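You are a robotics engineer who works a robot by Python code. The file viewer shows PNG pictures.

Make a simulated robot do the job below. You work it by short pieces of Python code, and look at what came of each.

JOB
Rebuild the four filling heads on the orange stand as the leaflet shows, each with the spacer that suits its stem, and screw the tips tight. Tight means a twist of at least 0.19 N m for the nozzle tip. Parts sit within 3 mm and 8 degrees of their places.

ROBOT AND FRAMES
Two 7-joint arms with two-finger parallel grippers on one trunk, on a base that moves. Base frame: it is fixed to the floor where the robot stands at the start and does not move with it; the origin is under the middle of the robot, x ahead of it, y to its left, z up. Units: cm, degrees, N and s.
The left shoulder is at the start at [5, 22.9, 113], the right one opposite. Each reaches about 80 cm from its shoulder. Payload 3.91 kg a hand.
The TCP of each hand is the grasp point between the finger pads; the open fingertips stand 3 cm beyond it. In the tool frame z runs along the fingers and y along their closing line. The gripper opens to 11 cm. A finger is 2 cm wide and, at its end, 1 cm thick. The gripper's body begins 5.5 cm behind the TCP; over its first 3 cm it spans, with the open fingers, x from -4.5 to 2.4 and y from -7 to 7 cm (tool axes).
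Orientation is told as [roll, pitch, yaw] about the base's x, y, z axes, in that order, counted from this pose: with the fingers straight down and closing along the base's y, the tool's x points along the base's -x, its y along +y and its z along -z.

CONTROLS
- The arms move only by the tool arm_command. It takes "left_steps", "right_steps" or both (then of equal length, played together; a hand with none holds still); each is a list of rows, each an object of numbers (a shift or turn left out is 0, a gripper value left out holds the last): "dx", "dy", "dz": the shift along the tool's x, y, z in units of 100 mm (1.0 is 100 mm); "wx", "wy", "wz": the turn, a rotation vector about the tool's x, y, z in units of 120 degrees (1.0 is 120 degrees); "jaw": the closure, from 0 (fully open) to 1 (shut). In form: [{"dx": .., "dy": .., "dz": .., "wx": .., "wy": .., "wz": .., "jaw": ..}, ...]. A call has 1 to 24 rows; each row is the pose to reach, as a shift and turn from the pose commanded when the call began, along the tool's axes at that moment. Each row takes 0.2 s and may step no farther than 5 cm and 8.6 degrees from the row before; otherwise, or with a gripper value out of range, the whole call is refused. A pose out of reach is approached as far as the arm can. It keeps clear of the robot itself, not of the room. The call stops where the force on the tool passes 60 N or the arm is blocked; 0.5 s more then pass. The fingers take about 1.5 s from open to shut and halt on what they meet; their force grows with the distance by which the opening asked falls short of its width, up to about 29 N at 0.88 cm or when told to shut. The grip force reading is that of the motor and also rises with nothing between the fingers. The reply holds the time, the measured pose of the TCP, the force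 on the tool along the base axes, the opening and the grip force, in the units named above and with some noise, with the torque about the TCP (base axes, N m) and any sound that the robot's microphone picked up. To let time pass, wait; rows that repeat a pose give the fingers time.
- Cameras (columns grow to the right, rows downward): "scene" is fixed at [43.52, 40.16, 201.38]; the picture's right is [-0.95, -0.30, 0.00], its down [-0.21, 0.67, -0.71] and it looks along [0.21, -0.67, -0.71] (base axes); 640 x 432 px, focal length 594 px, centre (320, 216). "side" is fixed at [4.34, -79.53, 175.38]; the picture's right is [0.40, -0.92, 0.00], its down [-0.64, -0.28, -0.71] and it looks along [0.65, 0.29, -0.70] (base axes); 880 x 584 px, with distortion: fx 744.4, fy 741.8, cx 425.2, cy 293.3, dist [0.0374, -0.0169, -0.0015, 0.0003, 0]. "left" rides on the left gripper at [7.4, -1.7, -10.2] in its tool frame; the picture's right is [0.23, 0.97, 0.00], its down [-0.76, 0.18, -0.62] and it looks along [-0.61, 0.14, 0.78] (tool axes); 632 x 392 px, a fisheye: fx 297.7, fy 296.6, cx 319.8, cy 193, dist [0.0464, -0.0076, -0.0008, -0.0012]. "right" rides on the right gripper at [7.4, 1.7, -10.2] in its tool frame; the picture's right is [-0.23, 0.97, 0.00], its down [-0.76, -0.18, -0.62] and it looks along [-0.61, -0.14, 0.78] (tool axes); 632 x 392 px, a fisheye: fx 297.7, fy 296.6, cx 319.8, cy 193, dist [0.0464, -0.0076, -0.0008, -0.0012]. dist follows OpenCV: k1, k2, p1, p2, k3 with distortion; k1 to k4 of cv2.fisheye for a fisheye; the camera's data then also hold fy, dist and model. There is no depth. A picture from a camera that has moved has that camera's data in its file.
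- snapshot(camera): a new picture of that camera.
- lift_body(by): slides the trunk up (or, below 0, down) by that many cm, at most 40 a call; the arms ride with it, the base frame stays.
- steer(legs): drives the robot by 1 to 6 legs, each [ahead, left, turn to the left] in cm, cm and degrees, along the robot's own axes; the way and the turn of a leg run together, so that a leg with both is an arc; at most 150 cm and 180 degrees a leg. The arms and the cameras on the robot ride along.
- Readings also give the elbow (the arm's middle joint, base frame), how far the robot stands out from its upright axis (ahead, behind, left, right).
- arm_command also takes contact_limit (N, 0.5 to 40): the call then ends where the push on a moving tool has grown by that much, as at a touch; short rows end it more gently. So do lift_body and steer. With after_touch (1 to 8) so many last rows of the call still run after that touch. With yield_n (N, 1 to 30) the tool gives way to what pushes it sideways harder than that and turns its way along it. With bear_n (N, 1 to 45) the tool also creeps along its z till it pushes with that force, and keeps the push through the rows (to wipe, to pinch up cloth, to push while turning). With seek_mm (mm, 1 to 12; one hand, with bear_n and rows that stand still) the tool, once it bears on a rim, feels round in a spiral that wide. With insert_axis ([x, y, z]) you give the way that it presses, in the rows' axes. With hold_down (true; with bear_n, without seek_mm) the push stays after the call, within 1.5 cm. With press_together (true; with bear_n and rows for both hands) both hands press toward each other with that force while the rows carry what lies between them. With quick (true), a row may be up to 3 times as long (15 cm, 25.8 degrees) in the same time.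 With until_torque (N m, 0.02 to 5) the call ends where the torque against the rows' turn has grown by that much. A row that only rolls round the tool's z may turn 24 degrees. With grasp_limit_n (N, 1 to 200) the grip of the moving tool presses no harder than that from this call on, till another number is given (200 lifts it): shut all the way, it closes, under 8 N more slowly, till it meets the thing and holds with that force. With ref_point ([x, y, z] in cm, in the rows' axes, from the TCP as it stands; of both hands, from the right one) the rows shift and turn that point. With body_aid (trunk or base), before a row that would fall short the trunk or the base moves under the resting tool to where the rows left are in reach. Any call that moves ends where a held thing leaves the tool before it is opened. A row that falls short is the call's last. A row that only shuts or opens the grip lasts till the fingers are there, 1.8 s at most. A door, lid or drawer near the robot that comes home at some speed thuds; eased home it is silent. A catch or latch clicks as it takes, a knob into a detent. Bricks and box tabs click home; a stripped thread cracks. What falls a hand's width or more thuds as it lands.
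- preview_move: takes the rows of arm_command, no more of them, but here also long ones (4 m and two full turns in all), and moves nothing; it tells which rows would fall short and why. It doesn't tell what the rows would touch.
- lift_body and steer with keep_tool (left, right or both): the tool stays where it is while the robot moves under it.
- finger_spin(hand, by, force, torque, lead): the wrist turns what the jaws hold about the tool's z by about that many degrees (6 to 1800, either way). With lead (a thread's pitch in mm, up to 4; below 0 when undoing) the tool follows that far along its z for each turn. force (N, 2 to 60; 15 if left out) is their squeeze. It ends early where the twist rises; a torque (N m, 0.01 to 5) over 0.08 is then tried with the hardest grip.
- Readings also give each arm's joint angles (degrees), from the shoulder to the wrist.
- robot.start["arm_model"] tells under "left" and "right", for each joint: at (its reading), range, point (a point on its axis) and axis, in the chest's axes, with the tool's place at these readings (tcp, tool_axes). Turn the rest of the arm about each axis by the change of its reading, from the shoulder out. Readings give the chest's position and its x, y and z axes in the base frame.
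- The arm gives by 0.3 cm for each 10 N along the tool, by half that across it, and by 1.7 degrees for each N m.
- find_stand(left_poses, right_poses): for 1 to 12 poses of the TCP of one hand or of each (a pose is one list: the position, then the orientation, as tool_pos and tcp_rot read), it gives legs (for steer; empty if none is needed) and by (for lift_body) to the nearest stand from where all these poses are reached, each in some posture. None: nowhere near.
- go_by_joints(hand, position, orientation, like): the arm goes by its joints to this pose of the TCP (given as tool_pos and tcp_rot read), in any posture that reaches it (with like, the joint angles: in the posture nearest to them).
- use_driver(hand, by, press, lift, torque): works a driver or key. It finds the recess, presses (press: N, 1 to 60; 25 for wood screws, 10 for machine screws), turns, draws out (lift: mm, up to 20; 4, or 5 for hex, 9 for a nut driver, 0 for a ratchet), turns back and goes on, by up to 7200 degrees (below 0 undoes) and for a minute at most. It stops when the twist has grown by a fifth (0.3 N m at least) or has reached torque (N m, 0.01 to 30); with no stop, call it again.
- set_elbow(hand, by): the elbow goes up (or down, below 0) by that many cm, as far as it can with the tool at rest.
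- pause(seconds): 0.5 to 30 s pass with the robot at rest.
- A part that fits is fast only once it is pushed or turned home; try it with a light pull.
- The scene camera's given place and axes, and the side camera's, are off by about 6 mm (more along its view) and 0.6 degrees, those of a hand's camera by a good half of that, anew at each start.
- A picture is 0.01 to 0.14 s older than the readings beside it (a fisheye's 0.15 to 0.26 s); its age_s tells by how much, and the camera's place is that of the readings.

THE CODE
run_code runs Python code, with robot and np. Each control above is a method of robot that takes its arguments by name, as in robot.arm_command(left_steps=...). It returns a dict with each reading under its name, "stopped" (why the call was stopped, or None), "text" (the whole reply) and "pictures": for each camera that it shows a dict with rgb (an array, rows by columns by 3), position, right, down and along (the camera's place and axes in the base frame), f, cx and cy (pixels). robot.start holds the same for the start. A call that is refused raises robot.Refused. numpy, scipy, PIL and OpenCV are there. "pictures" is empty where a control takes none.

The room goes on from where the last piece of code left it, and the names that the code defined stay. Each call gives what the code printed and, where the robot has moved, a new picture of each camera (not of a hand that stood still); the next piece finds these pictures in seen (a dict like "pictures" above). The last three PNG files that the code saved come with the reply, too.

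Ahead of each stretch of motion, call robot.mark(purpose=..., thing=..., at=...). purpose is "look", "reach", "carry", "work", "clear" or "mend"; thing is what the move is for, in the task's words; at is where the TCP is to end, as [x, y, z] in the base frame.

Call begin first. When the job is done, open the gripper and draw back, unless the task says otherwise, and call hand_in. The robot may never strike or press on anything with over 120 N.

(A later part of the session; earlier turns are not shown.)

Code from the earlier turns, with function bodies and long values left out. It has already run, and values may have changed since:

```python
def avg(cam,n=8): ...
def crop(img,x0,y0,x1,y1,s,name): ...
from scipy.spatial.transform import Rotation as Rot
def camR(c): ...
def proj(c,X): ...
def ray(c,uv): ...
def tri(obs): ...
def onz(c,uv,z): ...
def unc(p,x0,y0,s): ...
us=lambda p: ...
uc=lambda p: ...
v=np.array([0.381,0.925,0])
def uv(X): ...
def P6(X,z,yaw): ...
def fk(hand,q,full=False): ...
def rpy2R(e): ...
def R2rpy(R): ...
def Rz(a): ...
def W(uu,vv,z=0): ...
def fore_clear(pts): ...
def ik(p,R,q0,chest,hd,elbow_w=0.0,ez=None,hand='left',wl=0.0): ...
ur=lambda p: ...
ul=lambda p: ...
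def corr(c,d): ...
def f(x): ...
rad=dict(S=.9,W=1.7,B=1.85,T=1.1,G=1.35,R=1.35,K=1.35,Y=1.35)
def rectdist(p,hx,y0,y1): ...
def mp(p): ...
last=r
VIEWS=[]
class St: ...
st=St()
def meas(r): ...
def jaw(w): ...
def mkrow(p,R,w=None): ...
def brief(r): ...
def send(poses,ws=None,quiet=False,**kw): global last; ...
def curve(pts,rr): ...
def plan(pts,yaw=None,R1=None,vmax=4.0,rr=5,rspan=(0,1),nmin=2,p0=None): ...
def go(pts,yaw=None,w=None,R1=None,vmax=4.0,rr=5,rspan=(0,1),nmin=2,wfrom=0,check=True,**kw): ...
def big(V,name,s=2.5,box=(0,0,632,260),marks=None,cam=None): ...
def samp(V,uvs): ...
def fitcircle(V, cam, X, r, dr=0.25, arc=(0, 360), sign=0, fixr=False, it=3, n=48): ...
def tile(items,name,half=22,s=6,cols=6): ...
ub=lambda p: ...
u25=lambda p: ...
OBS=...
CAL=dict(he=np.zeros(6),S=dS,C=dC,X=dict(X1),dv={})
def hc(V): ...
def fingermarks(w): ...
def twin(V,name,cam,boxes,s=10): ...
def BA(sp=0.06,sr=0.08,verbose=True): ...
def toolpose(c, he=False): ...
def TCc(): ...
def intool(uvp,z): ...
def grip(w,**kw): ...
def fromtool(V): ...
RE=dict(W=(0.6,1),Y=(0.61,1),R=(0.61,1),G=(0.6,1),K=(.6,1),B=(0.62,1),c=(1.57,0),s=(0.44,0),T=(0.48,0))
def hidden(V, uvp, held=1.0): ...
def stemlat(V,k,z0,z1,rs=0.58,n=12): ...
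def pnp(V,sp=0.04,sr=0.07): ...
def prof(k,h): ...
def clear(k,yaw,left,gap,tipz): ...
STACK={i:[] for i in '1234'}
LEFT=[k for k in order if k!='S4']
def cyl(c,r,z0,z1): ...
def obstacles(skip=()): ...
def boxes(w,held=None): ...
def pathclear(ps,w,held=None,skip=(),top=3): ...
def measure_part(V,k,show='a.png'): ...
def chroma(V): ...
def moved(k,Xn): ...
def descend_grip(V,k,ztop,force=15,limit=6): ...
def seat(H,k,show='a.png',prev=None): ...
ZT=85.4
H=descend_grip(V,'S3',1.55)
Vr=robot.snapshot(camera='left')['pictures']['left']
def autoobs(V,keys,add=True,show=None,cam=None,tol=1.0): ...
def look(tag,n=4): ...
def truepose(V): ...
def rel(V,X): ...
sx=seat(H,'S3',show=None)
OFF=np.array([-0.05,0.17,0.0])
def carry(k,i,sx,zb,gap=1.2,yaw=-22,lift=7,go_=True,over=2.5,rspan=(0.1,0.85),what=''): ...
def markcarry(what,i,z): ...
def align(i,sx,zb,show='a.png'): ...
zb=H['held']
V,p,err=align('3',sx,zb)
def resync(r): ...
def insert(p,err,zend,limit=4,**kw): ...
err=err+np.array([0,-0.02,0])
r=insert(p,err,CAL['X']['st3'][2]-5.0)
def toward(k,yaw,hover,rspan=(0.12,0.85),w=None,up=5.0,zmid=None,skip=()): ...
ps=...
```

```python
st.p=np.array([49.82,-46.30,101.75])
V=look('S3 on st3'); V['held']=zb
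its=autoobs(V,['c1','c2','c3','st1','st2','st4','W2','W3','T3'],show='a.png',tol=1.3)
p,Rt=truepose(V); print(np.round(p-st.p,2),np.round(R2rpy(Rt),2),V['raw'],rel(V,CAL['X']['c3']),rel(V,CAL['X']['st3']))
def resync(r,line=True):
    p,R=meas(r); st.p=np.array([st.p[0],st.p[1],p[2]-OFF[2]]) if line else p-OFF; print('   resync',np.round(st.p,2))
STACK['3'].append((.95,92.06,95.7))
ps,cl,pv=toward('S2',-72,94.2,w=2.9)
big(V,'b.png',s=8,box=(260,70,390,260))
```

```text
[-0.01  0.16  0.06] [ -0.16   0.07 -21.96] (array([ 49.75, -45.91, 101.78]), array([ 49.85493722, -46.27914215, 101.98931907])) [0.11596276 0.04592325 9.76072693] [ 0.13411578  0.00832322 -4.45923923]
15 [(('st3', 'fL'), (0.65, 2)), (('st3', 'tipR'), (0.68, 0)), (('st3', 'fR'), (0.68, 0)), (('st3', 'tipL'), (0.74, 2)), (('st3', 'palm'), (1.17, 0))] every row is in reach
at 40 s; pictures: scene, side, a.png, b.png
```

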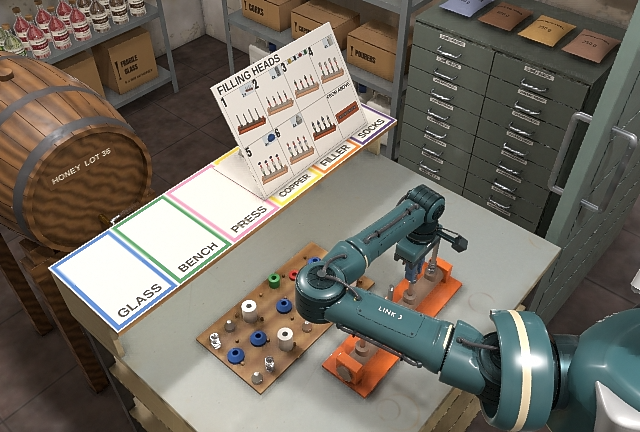

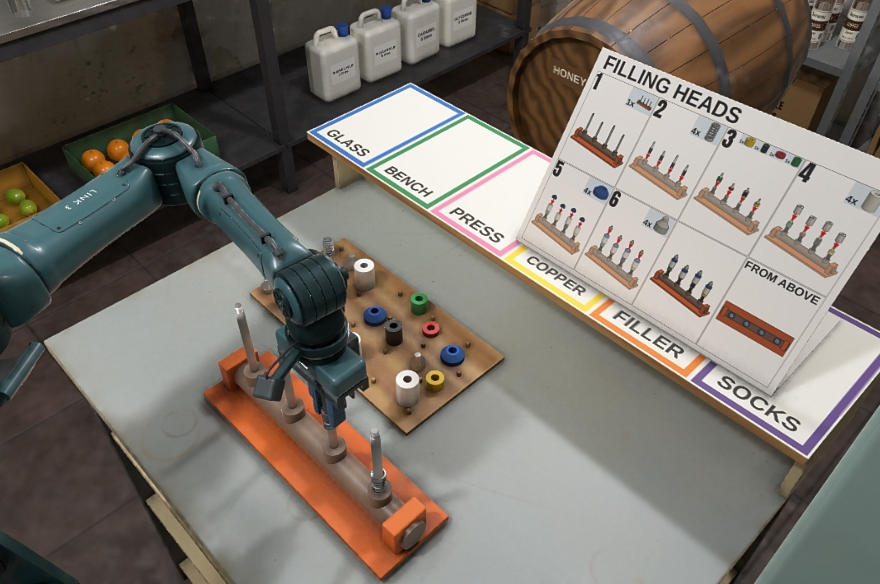

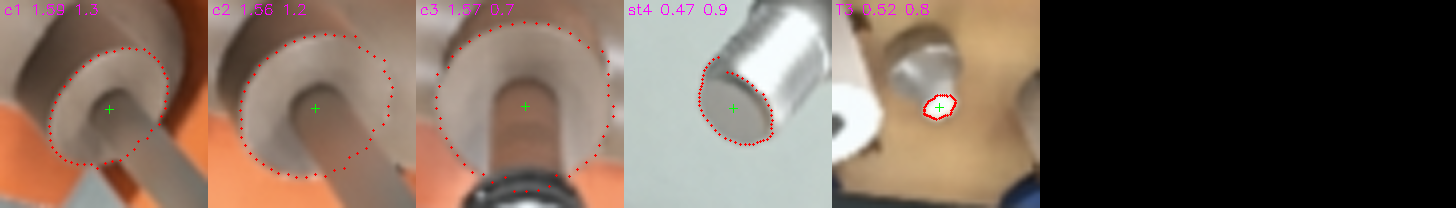

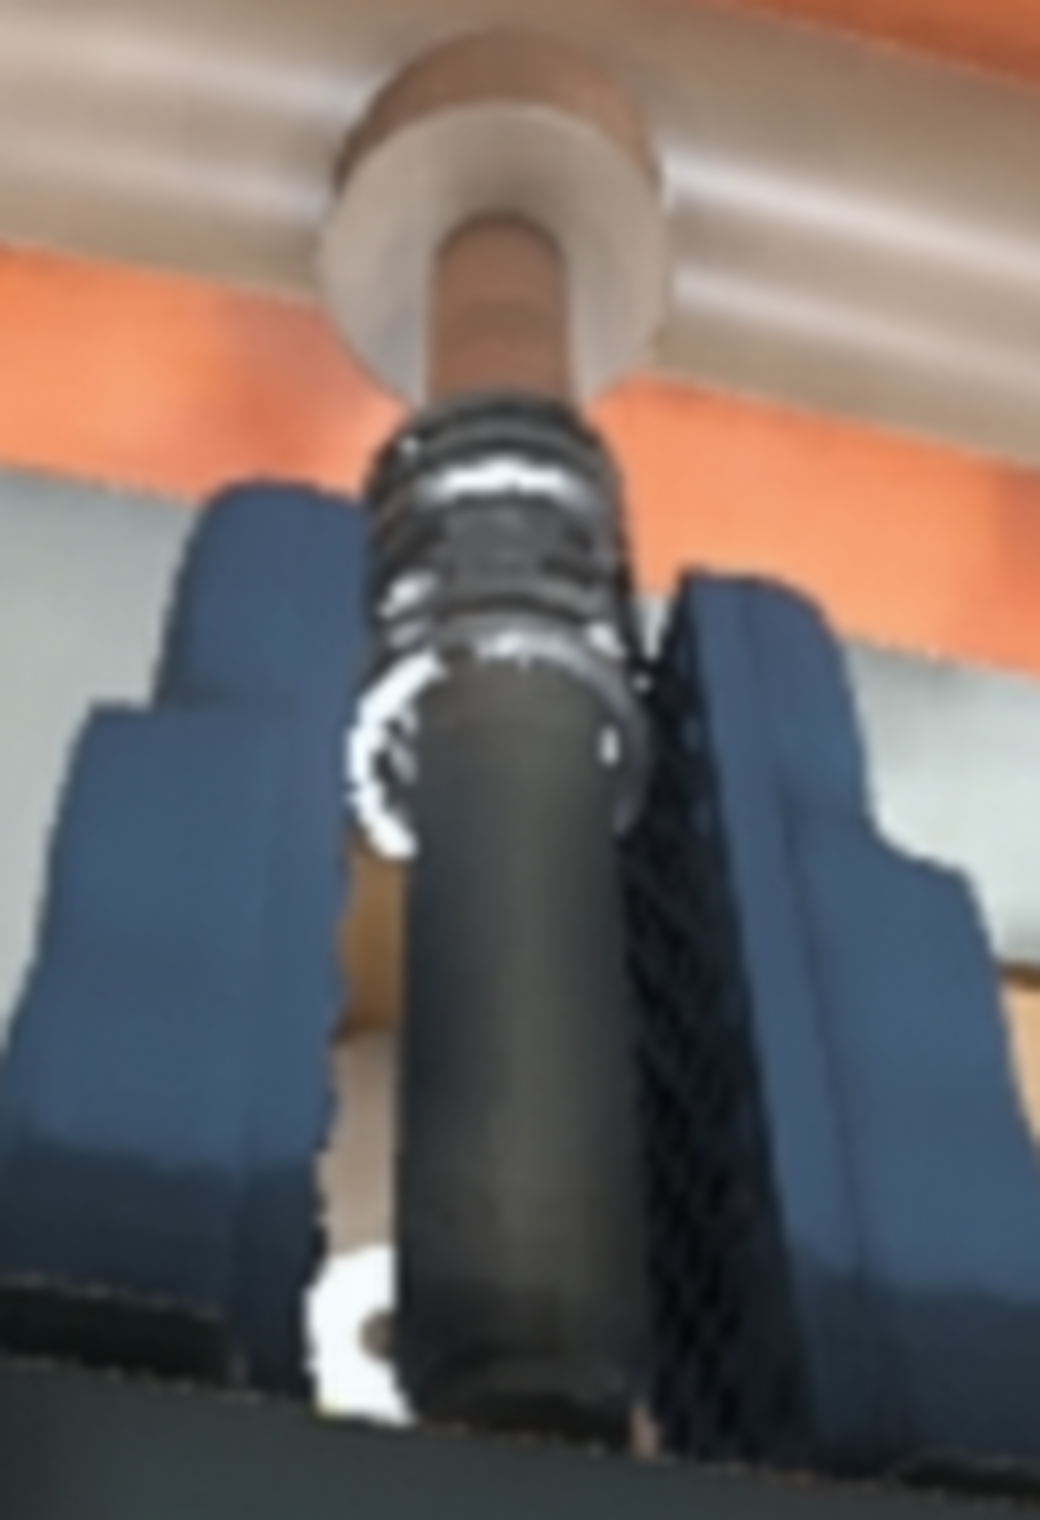

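```python
def look(tag,n=4,usecmd=True):
    V=avg('left',n); p1,R1=meas(last); p2,R2=toolpose(V)
    V['tp']=(p1+p2+(st.p+OFF))/3 if usecmd else (p1+p2)/2; V['tR']=Rot.from_matrix([R1,R2]).mean(weights=[2,1]).as_matrix(); V['raw']=(p1,p2)
    V['cp'],V['cR']=st.p.copy(),st.R.copy(); V['tag']=tag; V['w']=last['left_grip_width']; V['q']=last['left_joint angles']
    fromtool(V); VIEWS.append(V); V['i']=len(VIEWS)-1; return V
def release(w,what):
    robot.mark(purpose='clear',thing=what,at=[float(x) for x in st.p]); return grip(w)
def markreach(k,what,z):
    X=CAL['X'][k]; robot.mark(purpose='reach',thing=what,at=[float(X[0]),float(X[1]),float(z)])
def overpart(k,show='a.png'):
    V=look('over '+k)
    its=autoobs(V,[o for o in LEFT if o[0]!='S' and o!=k]+['c'+j for j in '1234' if len(STACK[j])<2],tol=1.2)
    cam=pnp(V,sp=0.07,sr=0.08); X=CAL['X'][k]
    if k[0]=='S': res=fitcircle(chroma(V),cam,X,0.93,dr=0.3,arc=(75,285),sign=1,fixr=True); sg=0.6
    else: res=fitcircle(V,cam,X,RE[k[0]][0],dr=0.3,sign=RE[k[0]][1],it=4); sg=0.3
    p,Rt=truepose(V)
    print('marks',[x[2] for x in its]); print(k,'seen-map',np.round(res['X']-X,2),'r',round(res['r'],2),'rms',round(res['rms'],3),'true-cmd',np.round(p-st.p,2),'local',np.round(Rt.T@(res['X']-p),2))
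    V['res']=res; V['sg']=sg
    if show: big(V,show,s=3,box=(90,0,550,260),marks={**{o:CAL['X'][o] for o in LEFT},'+':res['X']},cam=cam)
    return V
r=release(2.9,'spring on the third stem')
markreach('S2','third spring',90.7); r=send(ps)
V=overpart('S2')
```

```text
t 41.0 pos [49.75, -45.91, 101.79] rot [-0.1, 0.1, -22.0] F [-0.6, 0.1, 0.1] T [-0.05, 0.03, 0.01] w 2.85 0.0 stop None
   cmd [ 49.82 -46.3  101.75] [  0.   0. -22.] q [96.6, 70.5, -95.7, 114.1, 92.3, -89.5, 97.0] elb [ 65.2   6.4 121.3] chest [8.37, -15.18, 119.81]
   >> left joints allow a turn about the tool's z of: [270.0, -70.0]
t 44.4 pos [74.77, -21.41, 94.15] rot [0.3, -0.1, -72.0] F [0.6, -0.5, 0.3] T [0.0, 0.02, -0.02] w 2.85 0.0 stop None
   cmd [ 74.98 -21.75  94.2 ] [  0.   0. -72.] q [98.6, 112.9, -106.7, 95.5, 85.7, -81.5, -13.3] elb [ 51.9  24.7 117.7] chest [8.4, -15.31, 119.81]
   >> left joints allow a turn about the tool's z of: [150.0, -180.0]
marks ['B1 0.64 1.7', 'T1 0.50 3.6', 'c1 1.56 1.5']
S2 seen-map [ 0.08 -0.03  0.  ] r 0.93 rms 0.01 true-cmd [-0.19  0.16  0.07] local [-0.07  0.18  5.17]
at 44 s; pictures: scene, left, side, a.png
```

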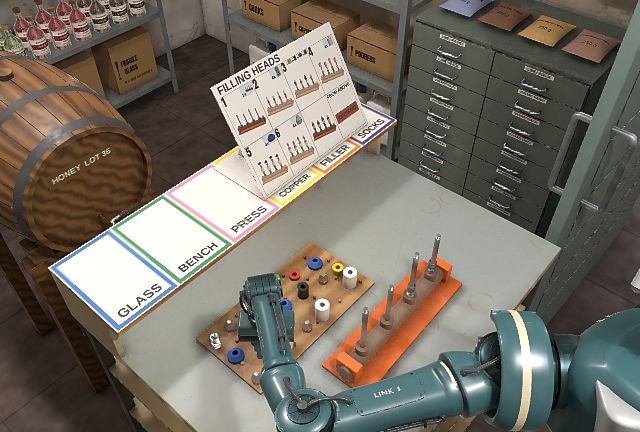

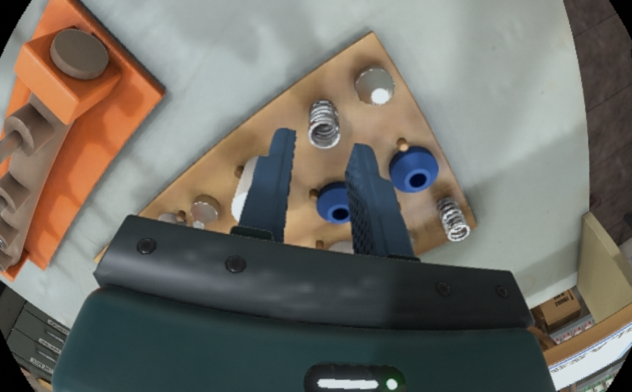

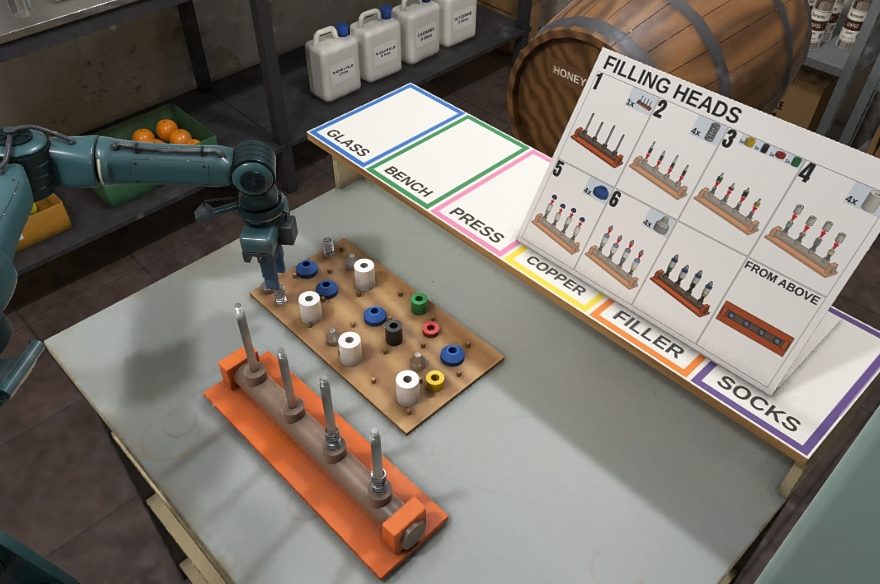

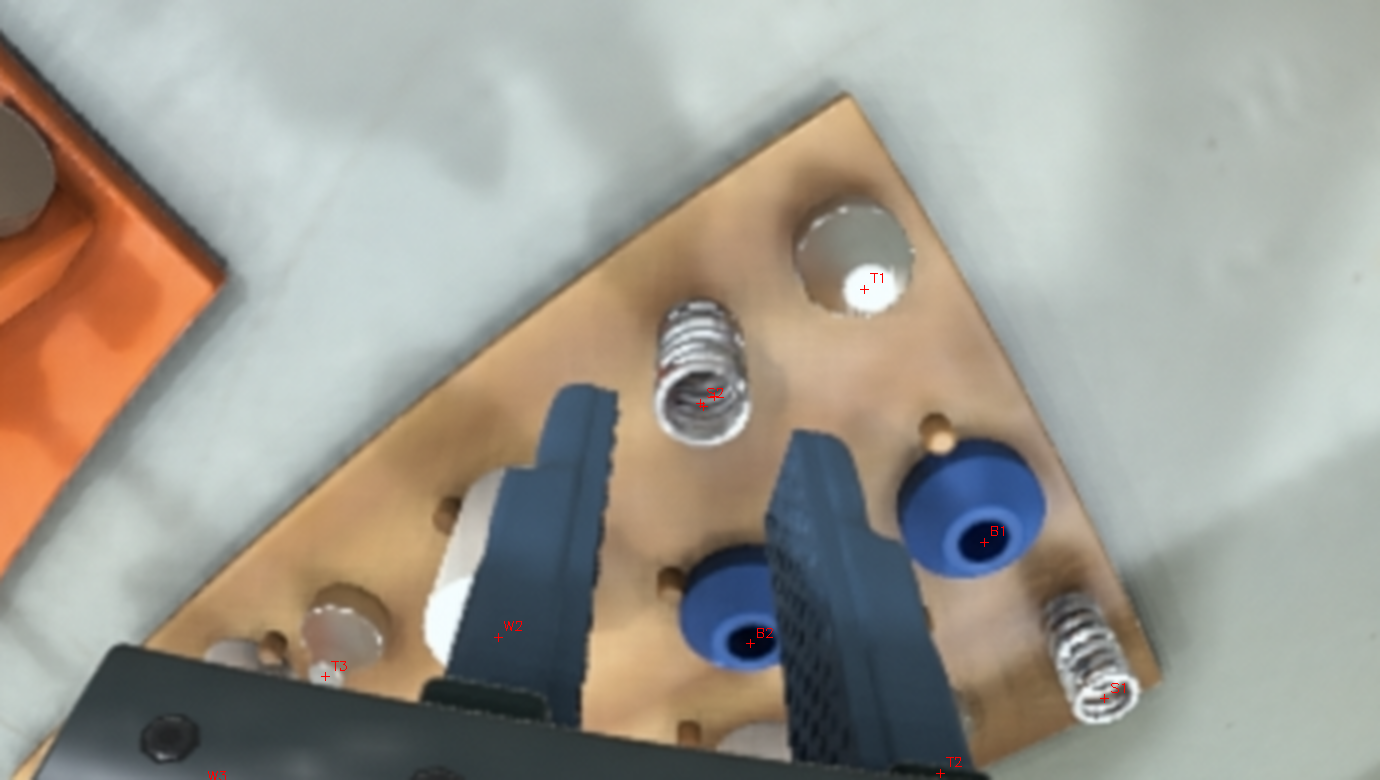

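```python
def descend_grip(V,k,ztop,force=15,limit=6,show='a.png'):
    OBS.append((V['i'],k,V['res']['uv'],V['sg'])); BA(sp=0.06,sr=0.08,verbose=False)
    p,Rt=truepose(V); cam=corr(V,CAL['he']+CAL['dv'][V['i']]); X=onz(cam,V['res']['uv'],CAL['X'][k][2])
    tgt=X-Rt@np.array([0,0,ztop]); off=0.6*(p-st.p)+0.4*OFF; c=tgt-off
    print('local',np.round(Rt.T@(X-p),2),'true-cmd',np.round(p-st.p,2))
    r=go([[c[0],c[1],st.p[2]-1.0],c],vmax=1.5,rr=1,contact_limit=limit,check=False,quiet=True)
    if r['stopped']: brief(r); resync(r); return None,None
    r=grip(0,grasp_limit_n=force)
    LEFT.remove(k); H=look(k+' held'); H['held']=H['tp'][2]-ZT
    its=autoobs(H,[o for o in LEFT if o[0]!='S']+['c'+j for j in '1234' if len(STACK[j])<2],tol=1.2)
    p,Rt=truepose(H); print('marks',[x[2] for x in its],'true-cmd',np.round(p-st.p,2))
    H['ztop']=p[2]-CAL['X'][k][2]; H['held']=p[2]-ZT
    return H,seat(H,k,show=show)
H,sx=descend_grip(V,'S2',1.55)
zb=H['held']; ps,cl,pv=carry('S2','2',sx,zb)
```

```text
local [-0.08  0.18  5.19] true-cmd [-0.17  0.22  0.06]
t 47.6 pos [74.83, -21.49, 90.65] rot [0.3, -0.1, -72.0] F [0.0, -0.8, 0.2] T [-0.01, 0.0, -0.05] w 1.8 10.2 stop None
   cmd [ 75.15 -21.76  90.58] [  0.   0. -72.] q [97.2, 110.9, -112.8, 93.3, 86.3, -74.0, -13.2] elb [ 53.1  24.  118.2] chest [8.4, -15.3, 119.81]
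   >> left joints allow a turn about the tool's z of: [150.0, -180.0]
marks ['B1 0.65 0.6', 'T1 0.50 1.1'] true-cmd [-0.25  0.15  0.02]
seat S2 [0.003 0.    1.531] r 0.93 rms 0.005 bottom at 5.2
13 [(('st2', 'held'), (1.2, 12)), (('T1', 'tipR'), (1.52, 0)), (('T1', 'held'), (1.62, 0)), (('T1', 'fR'), (2.74, 0))] every row is in reach
at 48 s; pictures: scene, left, side, a.png
```

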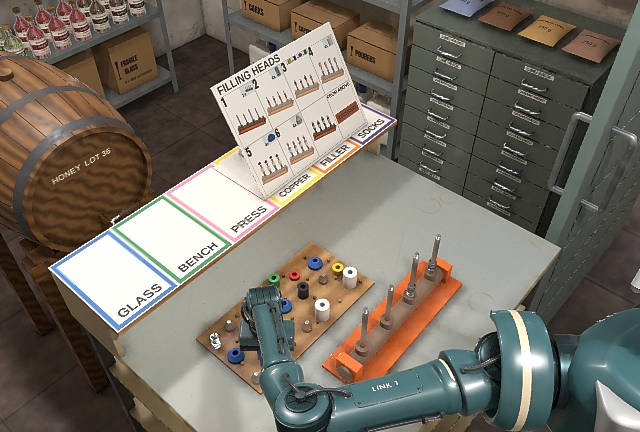

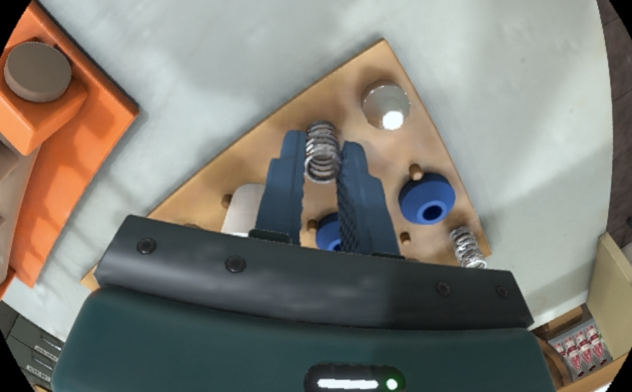

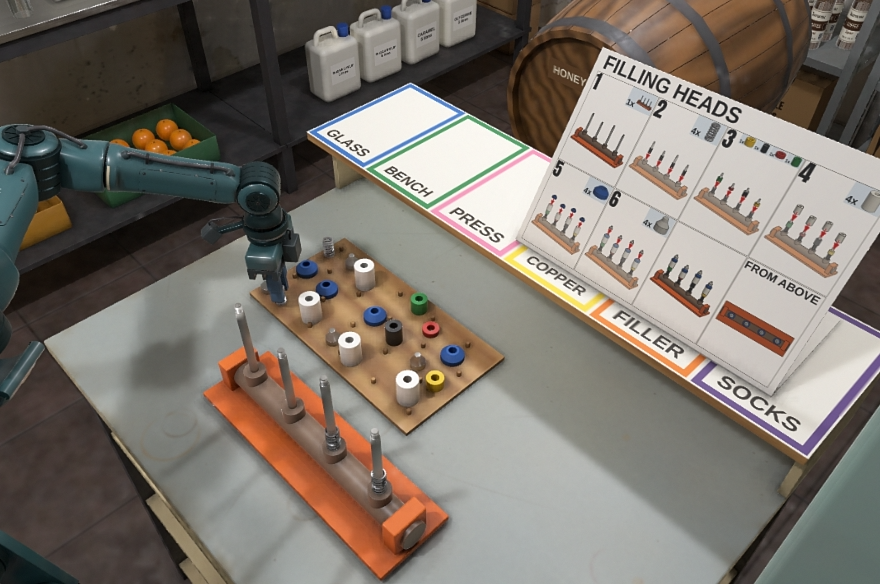

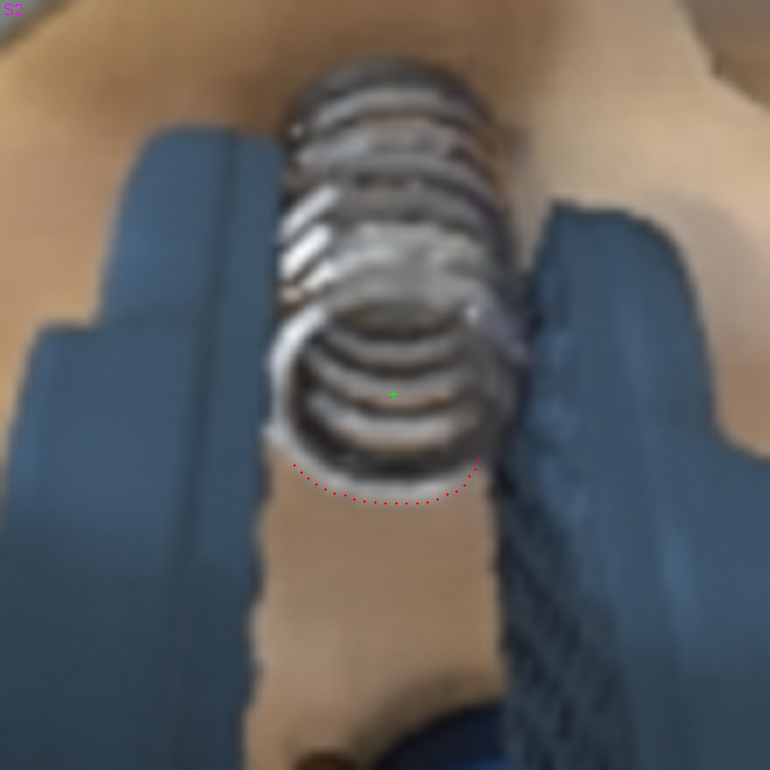

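```python
markcarry('third spring onto the second stem','2',98.9)
r=send(ps)
V,p,err=align('2',sx,zb)
```

```text
t 50.5 pos [53.06, -37.66, 110.35] rot [0.1, 0.0, -21.6] F [-0.1, 0.0, -0.2] T [-0.02, 0.01, 0.0] w 1.78 14.4 stop None
   cmd [ 53.16 -37.89 110.16] [  0.   0. -22.] q [98.9, 85.9, -80.1, 122.3, 100.9, -105.5, 91.5] elb [ 61.9  14.2 120.9] chest [8.41, -15.28, 119.85]
   >> left joints allow a turn about the tool's z of: [260.0, -80.0]
marks ['c2 1.57 1.6', 'c4 1.55 1.1']
true-cmd [-0.02  0.21  0.15] rot [  0.1   -0.04 -21.67] stem-part [-0.04 -0.05 -1.35] edge check (array([0.14, 0.99]), -0.109, 0.581)
at 51 s; pictures: scene, left, side, a.png
```

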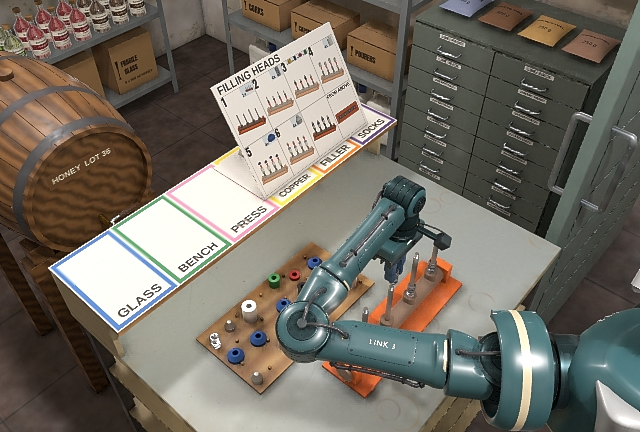

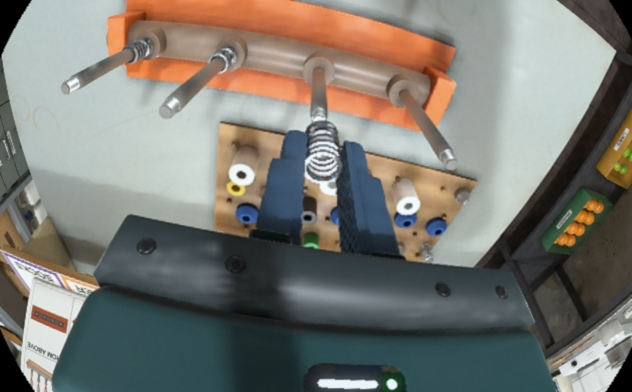

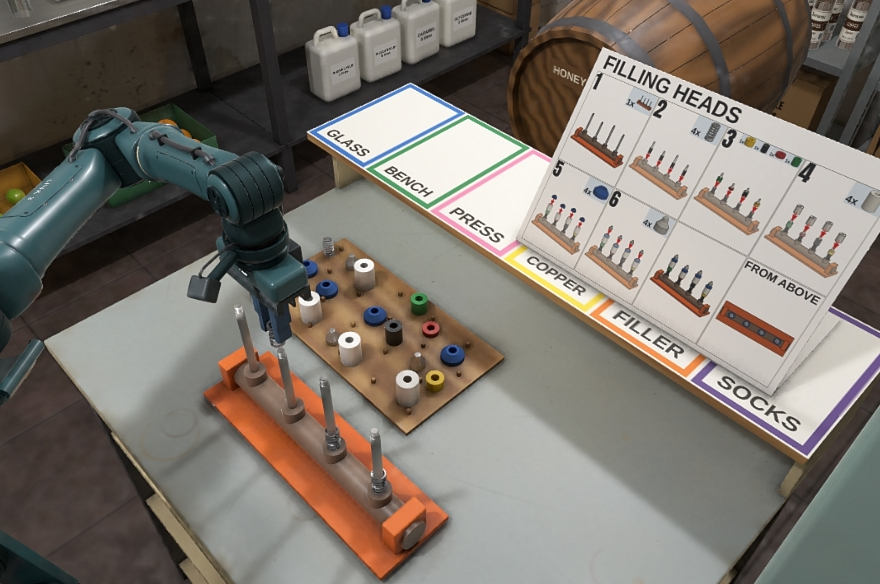

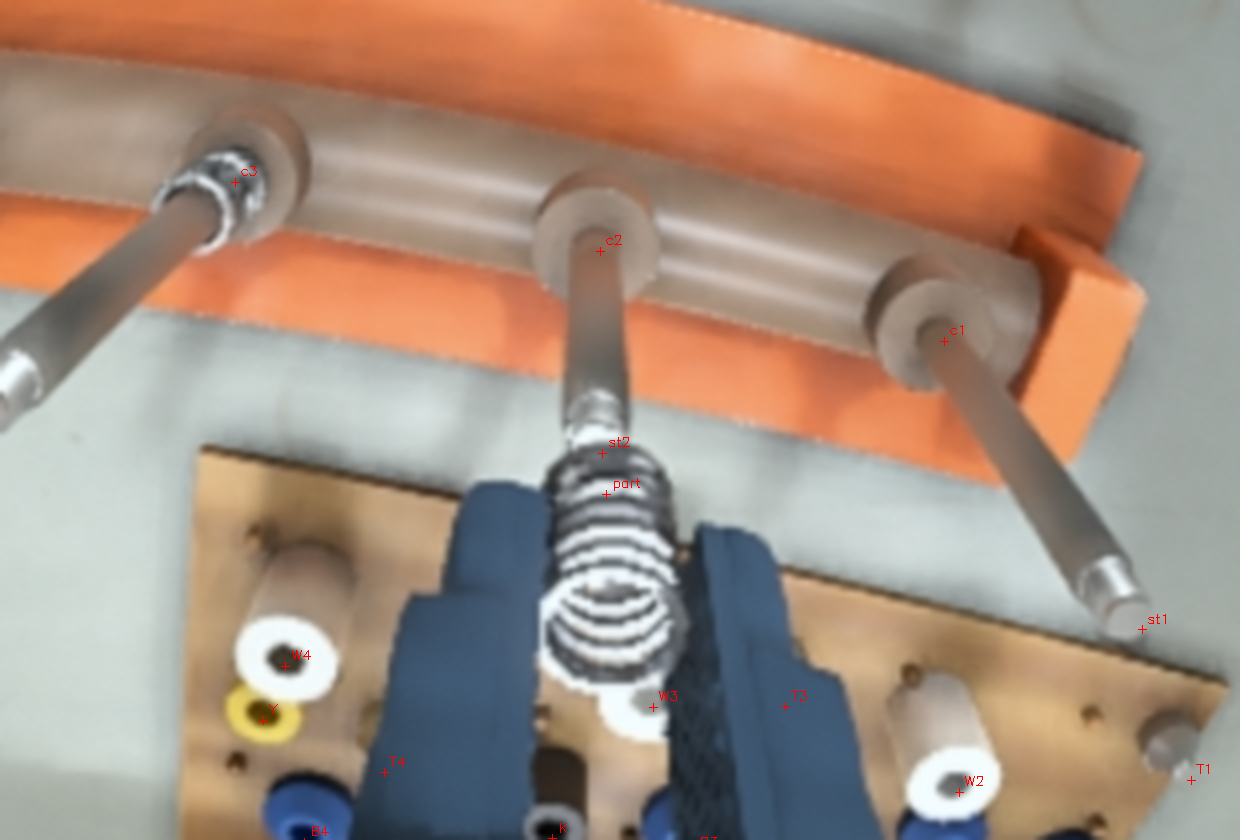

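```python
def locate(V,ks,show=None,sp=0.12,sr=0.12):
    OBS[:]=[o for o in OBS if o[0]!=V['i']]
    autoobs(V,ks,tol=2.0); cam=pnp(V,sp=0.2,sr=0.2)
    OBS[:]=[o for o in OBS if o[0]!=V['i']]
    its=autoobs(V,ks,cam=cam,tol=0.8,show=show); cam=pnp(V,sp=sp,sr=sr)
    e=[(o[1],np.round(proj(cam,CAL['X'][o[1]])[0]-o[2],1).tolist()) for o in OBS if o[0]==V['i']]
    return cam,e
def truepose(V):
    pnp(V,sp=0.11,sr=0.11); return toolpose(corr(V,CAL['dv'].get(V['i'],np.zeros(6))))
def marks(i=None):
    ks=[k for k in LEFT if k[0]!='S']+['c'+j for j in '1234' if len(STACK[j])<2]
    return ks+['st'+j for j in '1234' if j!=i and not any(x[2]>CAL['X']['st'+j][2]-2 for x in STACK[j])]
def align(i,sx,zb,show='a.png',V=None):
    if V is None: V=look('over st'+i)
    V['held']=zb
    cam,e=locate(V,marks(i))
    p,Rt=truepose(V); s=CAL['X']['st'+i]
    part=p+Rt@np.array([sx[0],sx[1],zb]); err=s-part
    zlo=max([97.0]+[x[2]+0.8 for x in STACK[i]]); lat=None
    if zlo<s[2]-2:
        t,o=stemlat(corr(V,CAL['dv'].get(V['i'],np.zeros(6))),'st'+i,zlo,s[2]-1.8); lat=(np.round(t[:2],2),round(float(np.median(o[:,1])),3),round(float(np.median(o[:,2])),3))
    print('marks',e); print('true-cmd',np.round(p-st.p,2),'rot',np.round(R2rpy(Rt),2),'stem-part',np.round(err,2),'edge check',lat)
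    if show: big(V,show,s=4,box=(150,10,490,230),marks={**{k:CAL['X'][k] for k in CAL['X'] if k[:2] in('st',) or k[0]=='c' or k in LEFT},'part':part},cam=pnp(V,.11,.11))
    return V,p,err
print(V['raw'],V['age_s'])
V,p,err=align('2',sx,zb,V=V)
print(seen['left']['age_s'],np.abs(seen['left']['rgb'].astype(float)-V['flt']).mean())
```

```text
(array([ 53.06, -37.66, 110.35]), array([ 53.14974386, -37.7224198 , 110.22215271])) 0.204
marks [('Y', [0.0, 0.2]), ('W4', [-0.0, -0.0]), ('B1', [-0.1, 0.1]), ('c1', [0.4, 0.2]), ('c2', [0.2, -0.2]), ('c4', [0.2, -0.1]), ('st1', [-0.1, -0.4]), ('st3', [-0.2, 0.4]), ('st4', [-0.1, -0.1])]
true-cmd [-0.1   0.29  0.55] rot [  0.19  -0.12 -21.66] stem-part [ 0.03 -0.13 -1.75] edge check (array([0.15, 0.99]), -0.032, 0.585)
0.204 1.3947690626883664
at 51 s; pictures: a.png
```

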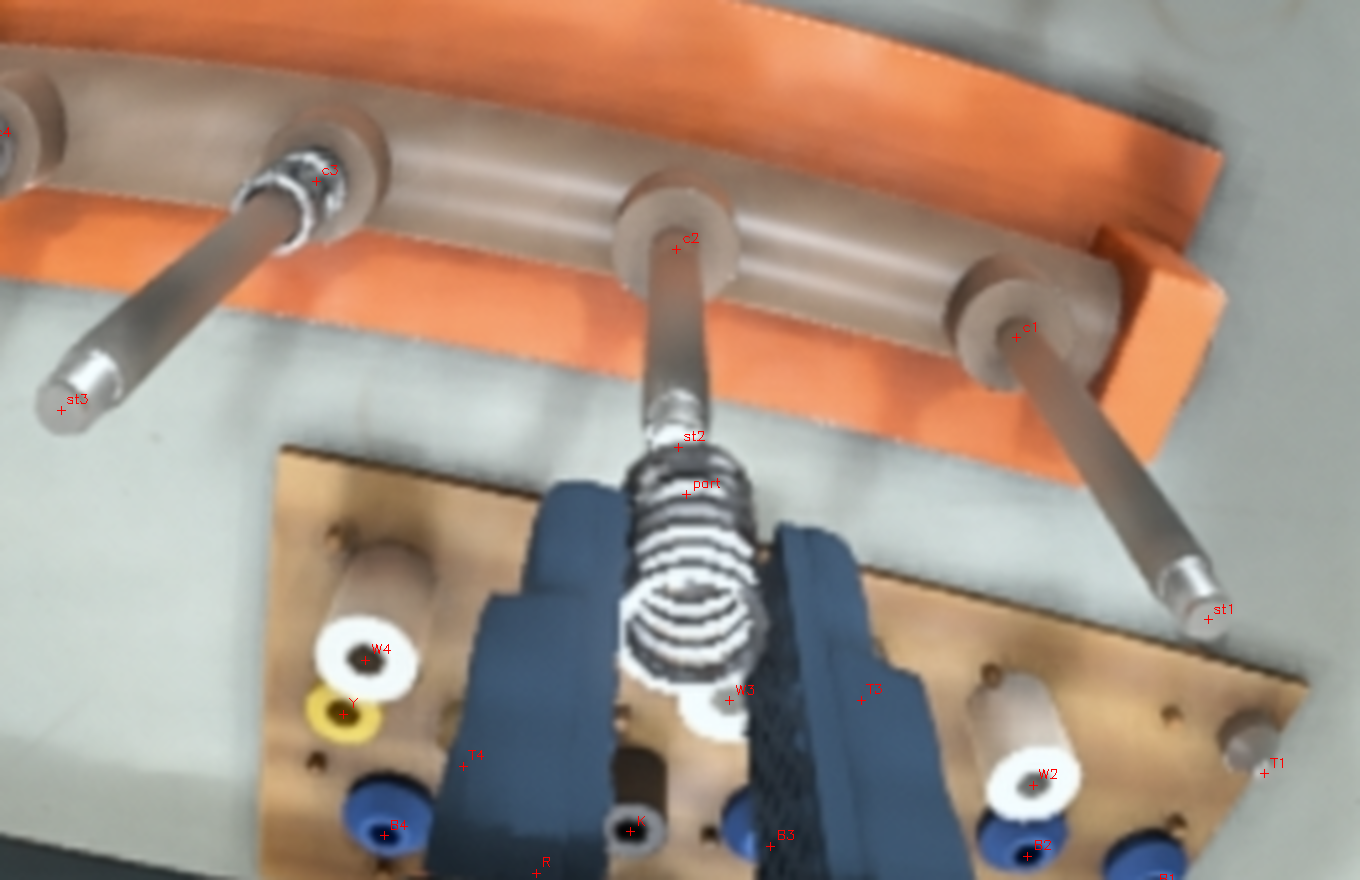

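```python
last=robot.pause(seconds=0.5); brief(last)
V,p,err=align('2',sx,zb)
print(V['raw'])
print([(Vv['i'],Vv['tag']) for Vv in VIEWS])
```

```text
t 51.0 pos [53.1, -37.64, 110.4] rot [0.0, 0.0, -21.6] F [0.2, -0.2, -0.2] T [0.01, -0.02, 0.03] w 1.78 13.9 stop None
   cmd [ 53.16 -37.89 110.16] [  0.   0. -22.] q [99.0, 86.0, -80.1, 122.3, 100.9, -105.6, 91.4] elb [ 61.9  14.3 121. ] chest [8.41, -15.28, 119.85]
marks [('Y', [0.1, 0.3]), ('B1', [-0.0, -0.1]), ('c1', [-0.0, 0.2]), ('c2', [0.2, 0.1]), ('c3', [0.3, -0.1]), ('c4', [0.2, -0.2]), ('st1', [-0.2, -0.3]), ('st3', [-0.4, 0.1]), ('st4', [-0.1, -0.1])]
true-cmd [-0.04  0.18  0.1 ] rot [  0.07  -0.09 -21.66] stem-part [-0.02 -0.02 -1.3 ] edge check (array([0.14, 0.99]), -0.022, 0.585)
(array([ 53.1 , -37.64, 110.4 ]), array([ 53.19117379, -37.70301177, 110.27442254]))
Traceback (most recent call last):
  File "code40", line 5, in <module>
    print([(Vv['i'],Vv['tag']) for Vv in VIEWS])
            ~~^^^^^
KeyError: 'i'
at 51 s; pictures: scene, side, a.png
```

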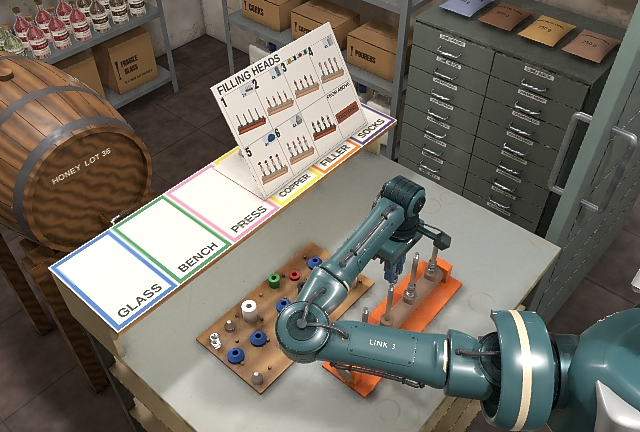

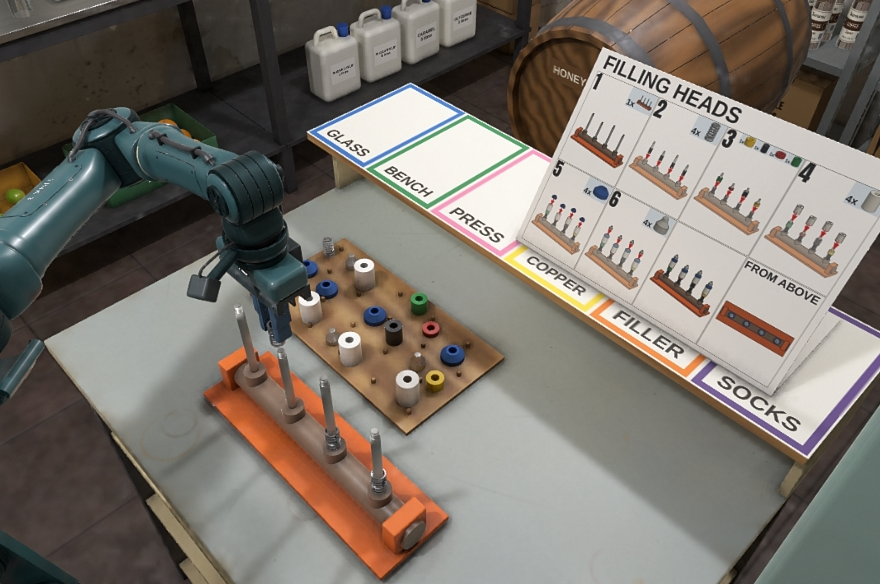

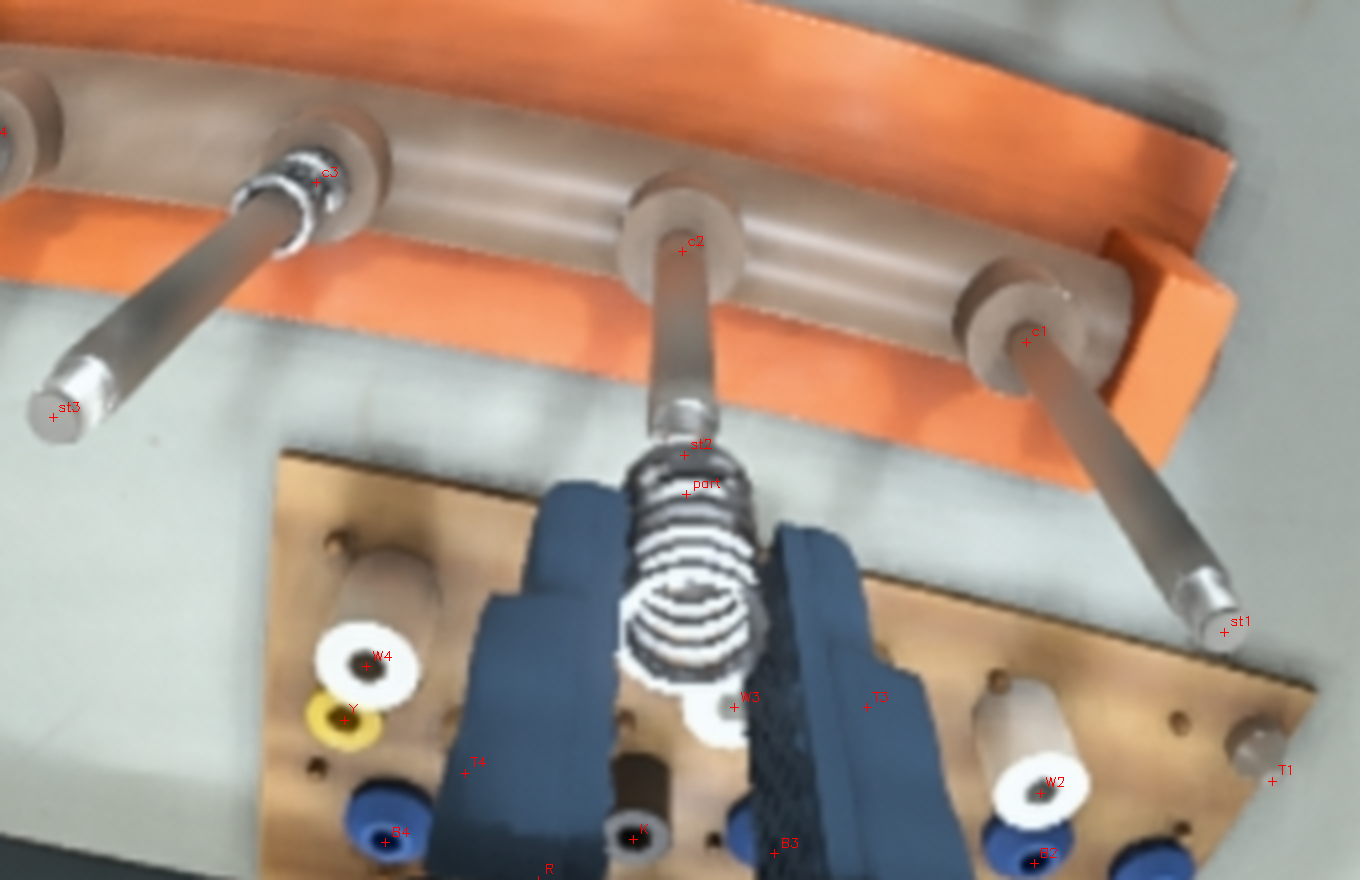

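```python
for j,Vv in enumerate(VIEWS): Vv['i']=j
bad=V['i']-1; OBS[:]=[o for o in OBS if o[0]!=bad]
print([(Vv['i'],Vv['tag']) for Vv in VIEWS])
r=insert(p,err+[0,-0.02,0],CAL['X']['st2'][2]-4.8,limit=5)
STACK['2'].append((.95,92.06,95.7))
def settle(ps): return ps+[ps[-1]]
ps,cl,pv=toward('S1',-22,94.2,w=2.9)
```

```text
[(0, 'after drive'), (1, 'over st4'), (2, 'in1'), (3, 'over S4'), (4, 'at S4 open'), (5, 'S4 held'), (6, 'S4 over st4'), (7, 'S4 on st4'), (8, 'over S3'), (9, 'S3 held'), (10, 'over st3'), (11, 'S3 on st3'), (12, 'over S2'), (13, 'S2 held'), (14, 'over st2'), (15, 'over st2')]
t 56.1 pos [53.13, -37.7, 98.97] rot [0.1, -0.1, -21.6] F [4.5, 0.7, 0.6] T [0.02, -0.13, -0.01] w 1.78 13.9 stop None
   cmd [ 53.14 -37.93  98.86] [  0.   0. -22.] q [85.0, 88.3, -88.8, 125.1, 87.5, -87.1, 90.5] elb [ 61.2  15.2 119.8] chest [8.44, -15.27, 119.85]
   >> left joints allow a turn about the tool's z of: [260.0, -80.0]
15 [(('st2', 'tipR'), (0.47, 0)), (('st2', 'fL'), (0.64, 2)), (('st2', 'fR'), (0.67, 0)), (('st2', 'tipL'), (0.74, 2)), (('st2', 'palm'), (0.79, 0))] every row is in reach
at 56 s; pictures: scene, left, side
```

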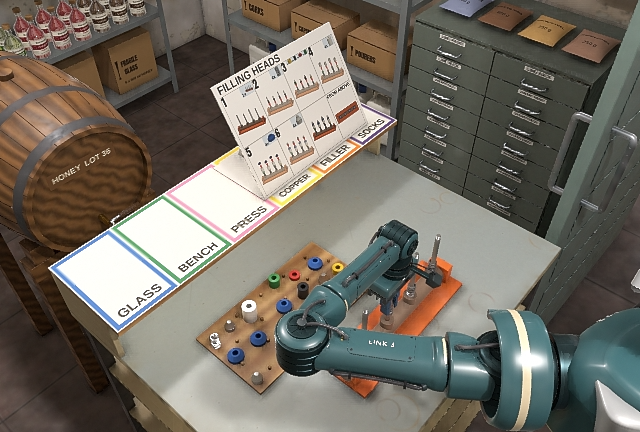

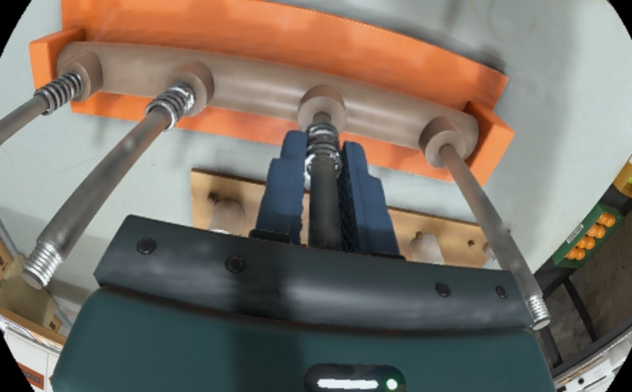

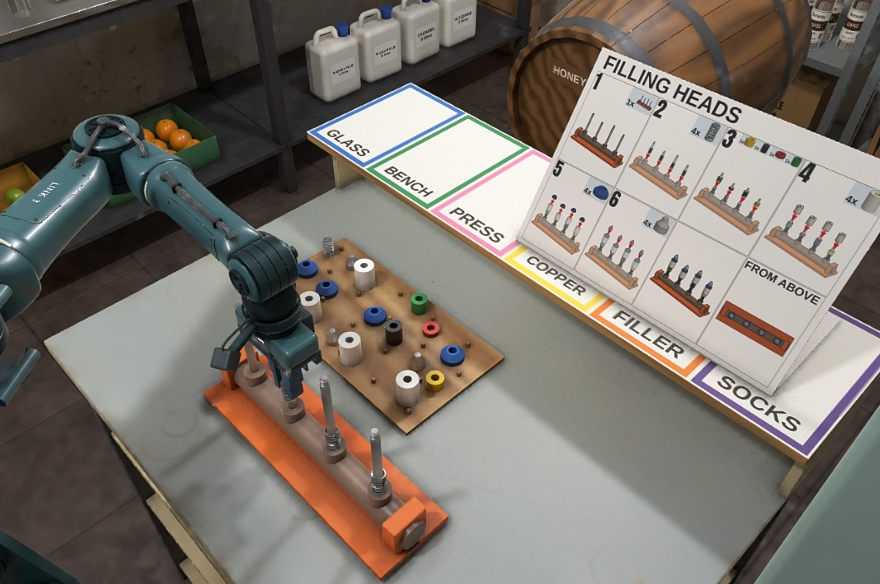

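```python
Va=look('S2 on st2 held'); Va['held']=zb
cam,e=locate(Va,marks()); pa,Ra=truepose(Va); print(e,np.round(pa-st.p,2),np.round(R2rpy(Ra),2),np.round(rel(Va,np.r_[CAL['X']['c2'][:2],95.5]),2))
r=release(2.9,'spring on the second stem')
Vb=look('S2 on st2 open')
cam,e=locate(Vb,marks()); pb,Rb=truepose(Vb); print(e,np.round(pb-st.p,2),np.round(R2rpy(Rb),2),np.round(rel(Vb,np.r_[CAL['X']['c2'][:2],95.5]),2))
markreach('S1','last spring',90.7); r=send(settle(ps))
def overpart(k,show='a.png'):
    V=look('over '+k)
    cam,e=locate(V,[o for o in marks() if o!=k]); X=CAL['X'][k]
    if k[0]=='S': res=fitcircle(chroma(V),cam,X,0.93,dr=0.3,arc=(75,285),sign=1,fixr=True); sg=0.6
    else: res=fitcircle(V,cam,X,RE[k[0]][0],dr=0.3,sign=RE[k[0]][1],it=4); sg=0.3
    p,Rt=truepose(V)
    print('marks',e); print(k,'seen-map',np.round(res['X']-X,2),'r',round(res['r'],2),'rms',round(res['rms'],3),'true-cmd',np.round(p-st.p,2),'local',np.round(Rt.T@(res['X']-p),2))
    V['res']=res; V['sg']=sg
    if show: big(V,show,s=3,box=(90,0,550,260),marks={**{o:CAL['X'][o] for o in LEFT},'':res['X']},cam=cam)
    return V
V=overpart('S1')
```

```text
[('c1', [0.1, 0.2]), ('c3', [-0.3, -0.2]), ('c4', [0.1, 0.1])] [0.01 0.14 0.19] [  0.15  -0.15 -21.68] [0.07 0.04 3.55]
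t 56.7 pos [52.97, -37.8, 98.93] rot [0.1, -0.1, -21.6] F [-0.5, 0.3, 0.4] T [0.03, 0.0, 0.04] w 2.85 0.1 stop None
   cmd [ 53.14 -37.93  98.86] [  0.   0. -22.] q [84.9, 88.2, -88.9, 125.2, 87.5, -87.0, 90.7] elb [ 61.6  15.  119.5] chest [8.41, -15.28, 119.84]
   >> left joints allow a turn about the tool's z of: [260.0, -80.0]
[('c1', [-0.0, 0.2]), ('c2', [0.0, 0.1]), ('c3', [-0.1, -0.2]), ('c4', [0.1, -0.1])] [-0.14  0.11  0.06] [  0.15  -0.13 -21.72] [-0.05  0.12  3.42]
t 60.2 pos [88.8, -23.11, 94.26] rot [0.1, -0.1, -21.6] F [-0.1, 0.2, -0.3] T [-0.01, 0.03, 0.0] w 2.85 0.0 stop None
   cmd [ 88.84 -23.38  94.2 ] [  0.   0. -22.] q [79.5, 87.5, -96.1, 44.4, 101.6, -78.1, 9.3] elb [ 61.4  15.2 118.9] chest [8.44, -15.3, 119.75]
   >> left joints allow a turn about the tool's z of: [180.0, -160.0]
marks [('G', [0.1, -0.2]), ('W1', [-0.1, 0.4]), ('B1', [0.2, -0.0]), ('B3', [0.1, 0.1]), ('T2', [-1.2, -1.2])]
S1 seen-map [0.08 0.02 0.  ] r 0.93 rms 0.018 true-cmd [0.06 0.24 0.02] local [ 0.01 -0.08  5.16]
at 60 s; pictures: scene, left, side, a.png
```

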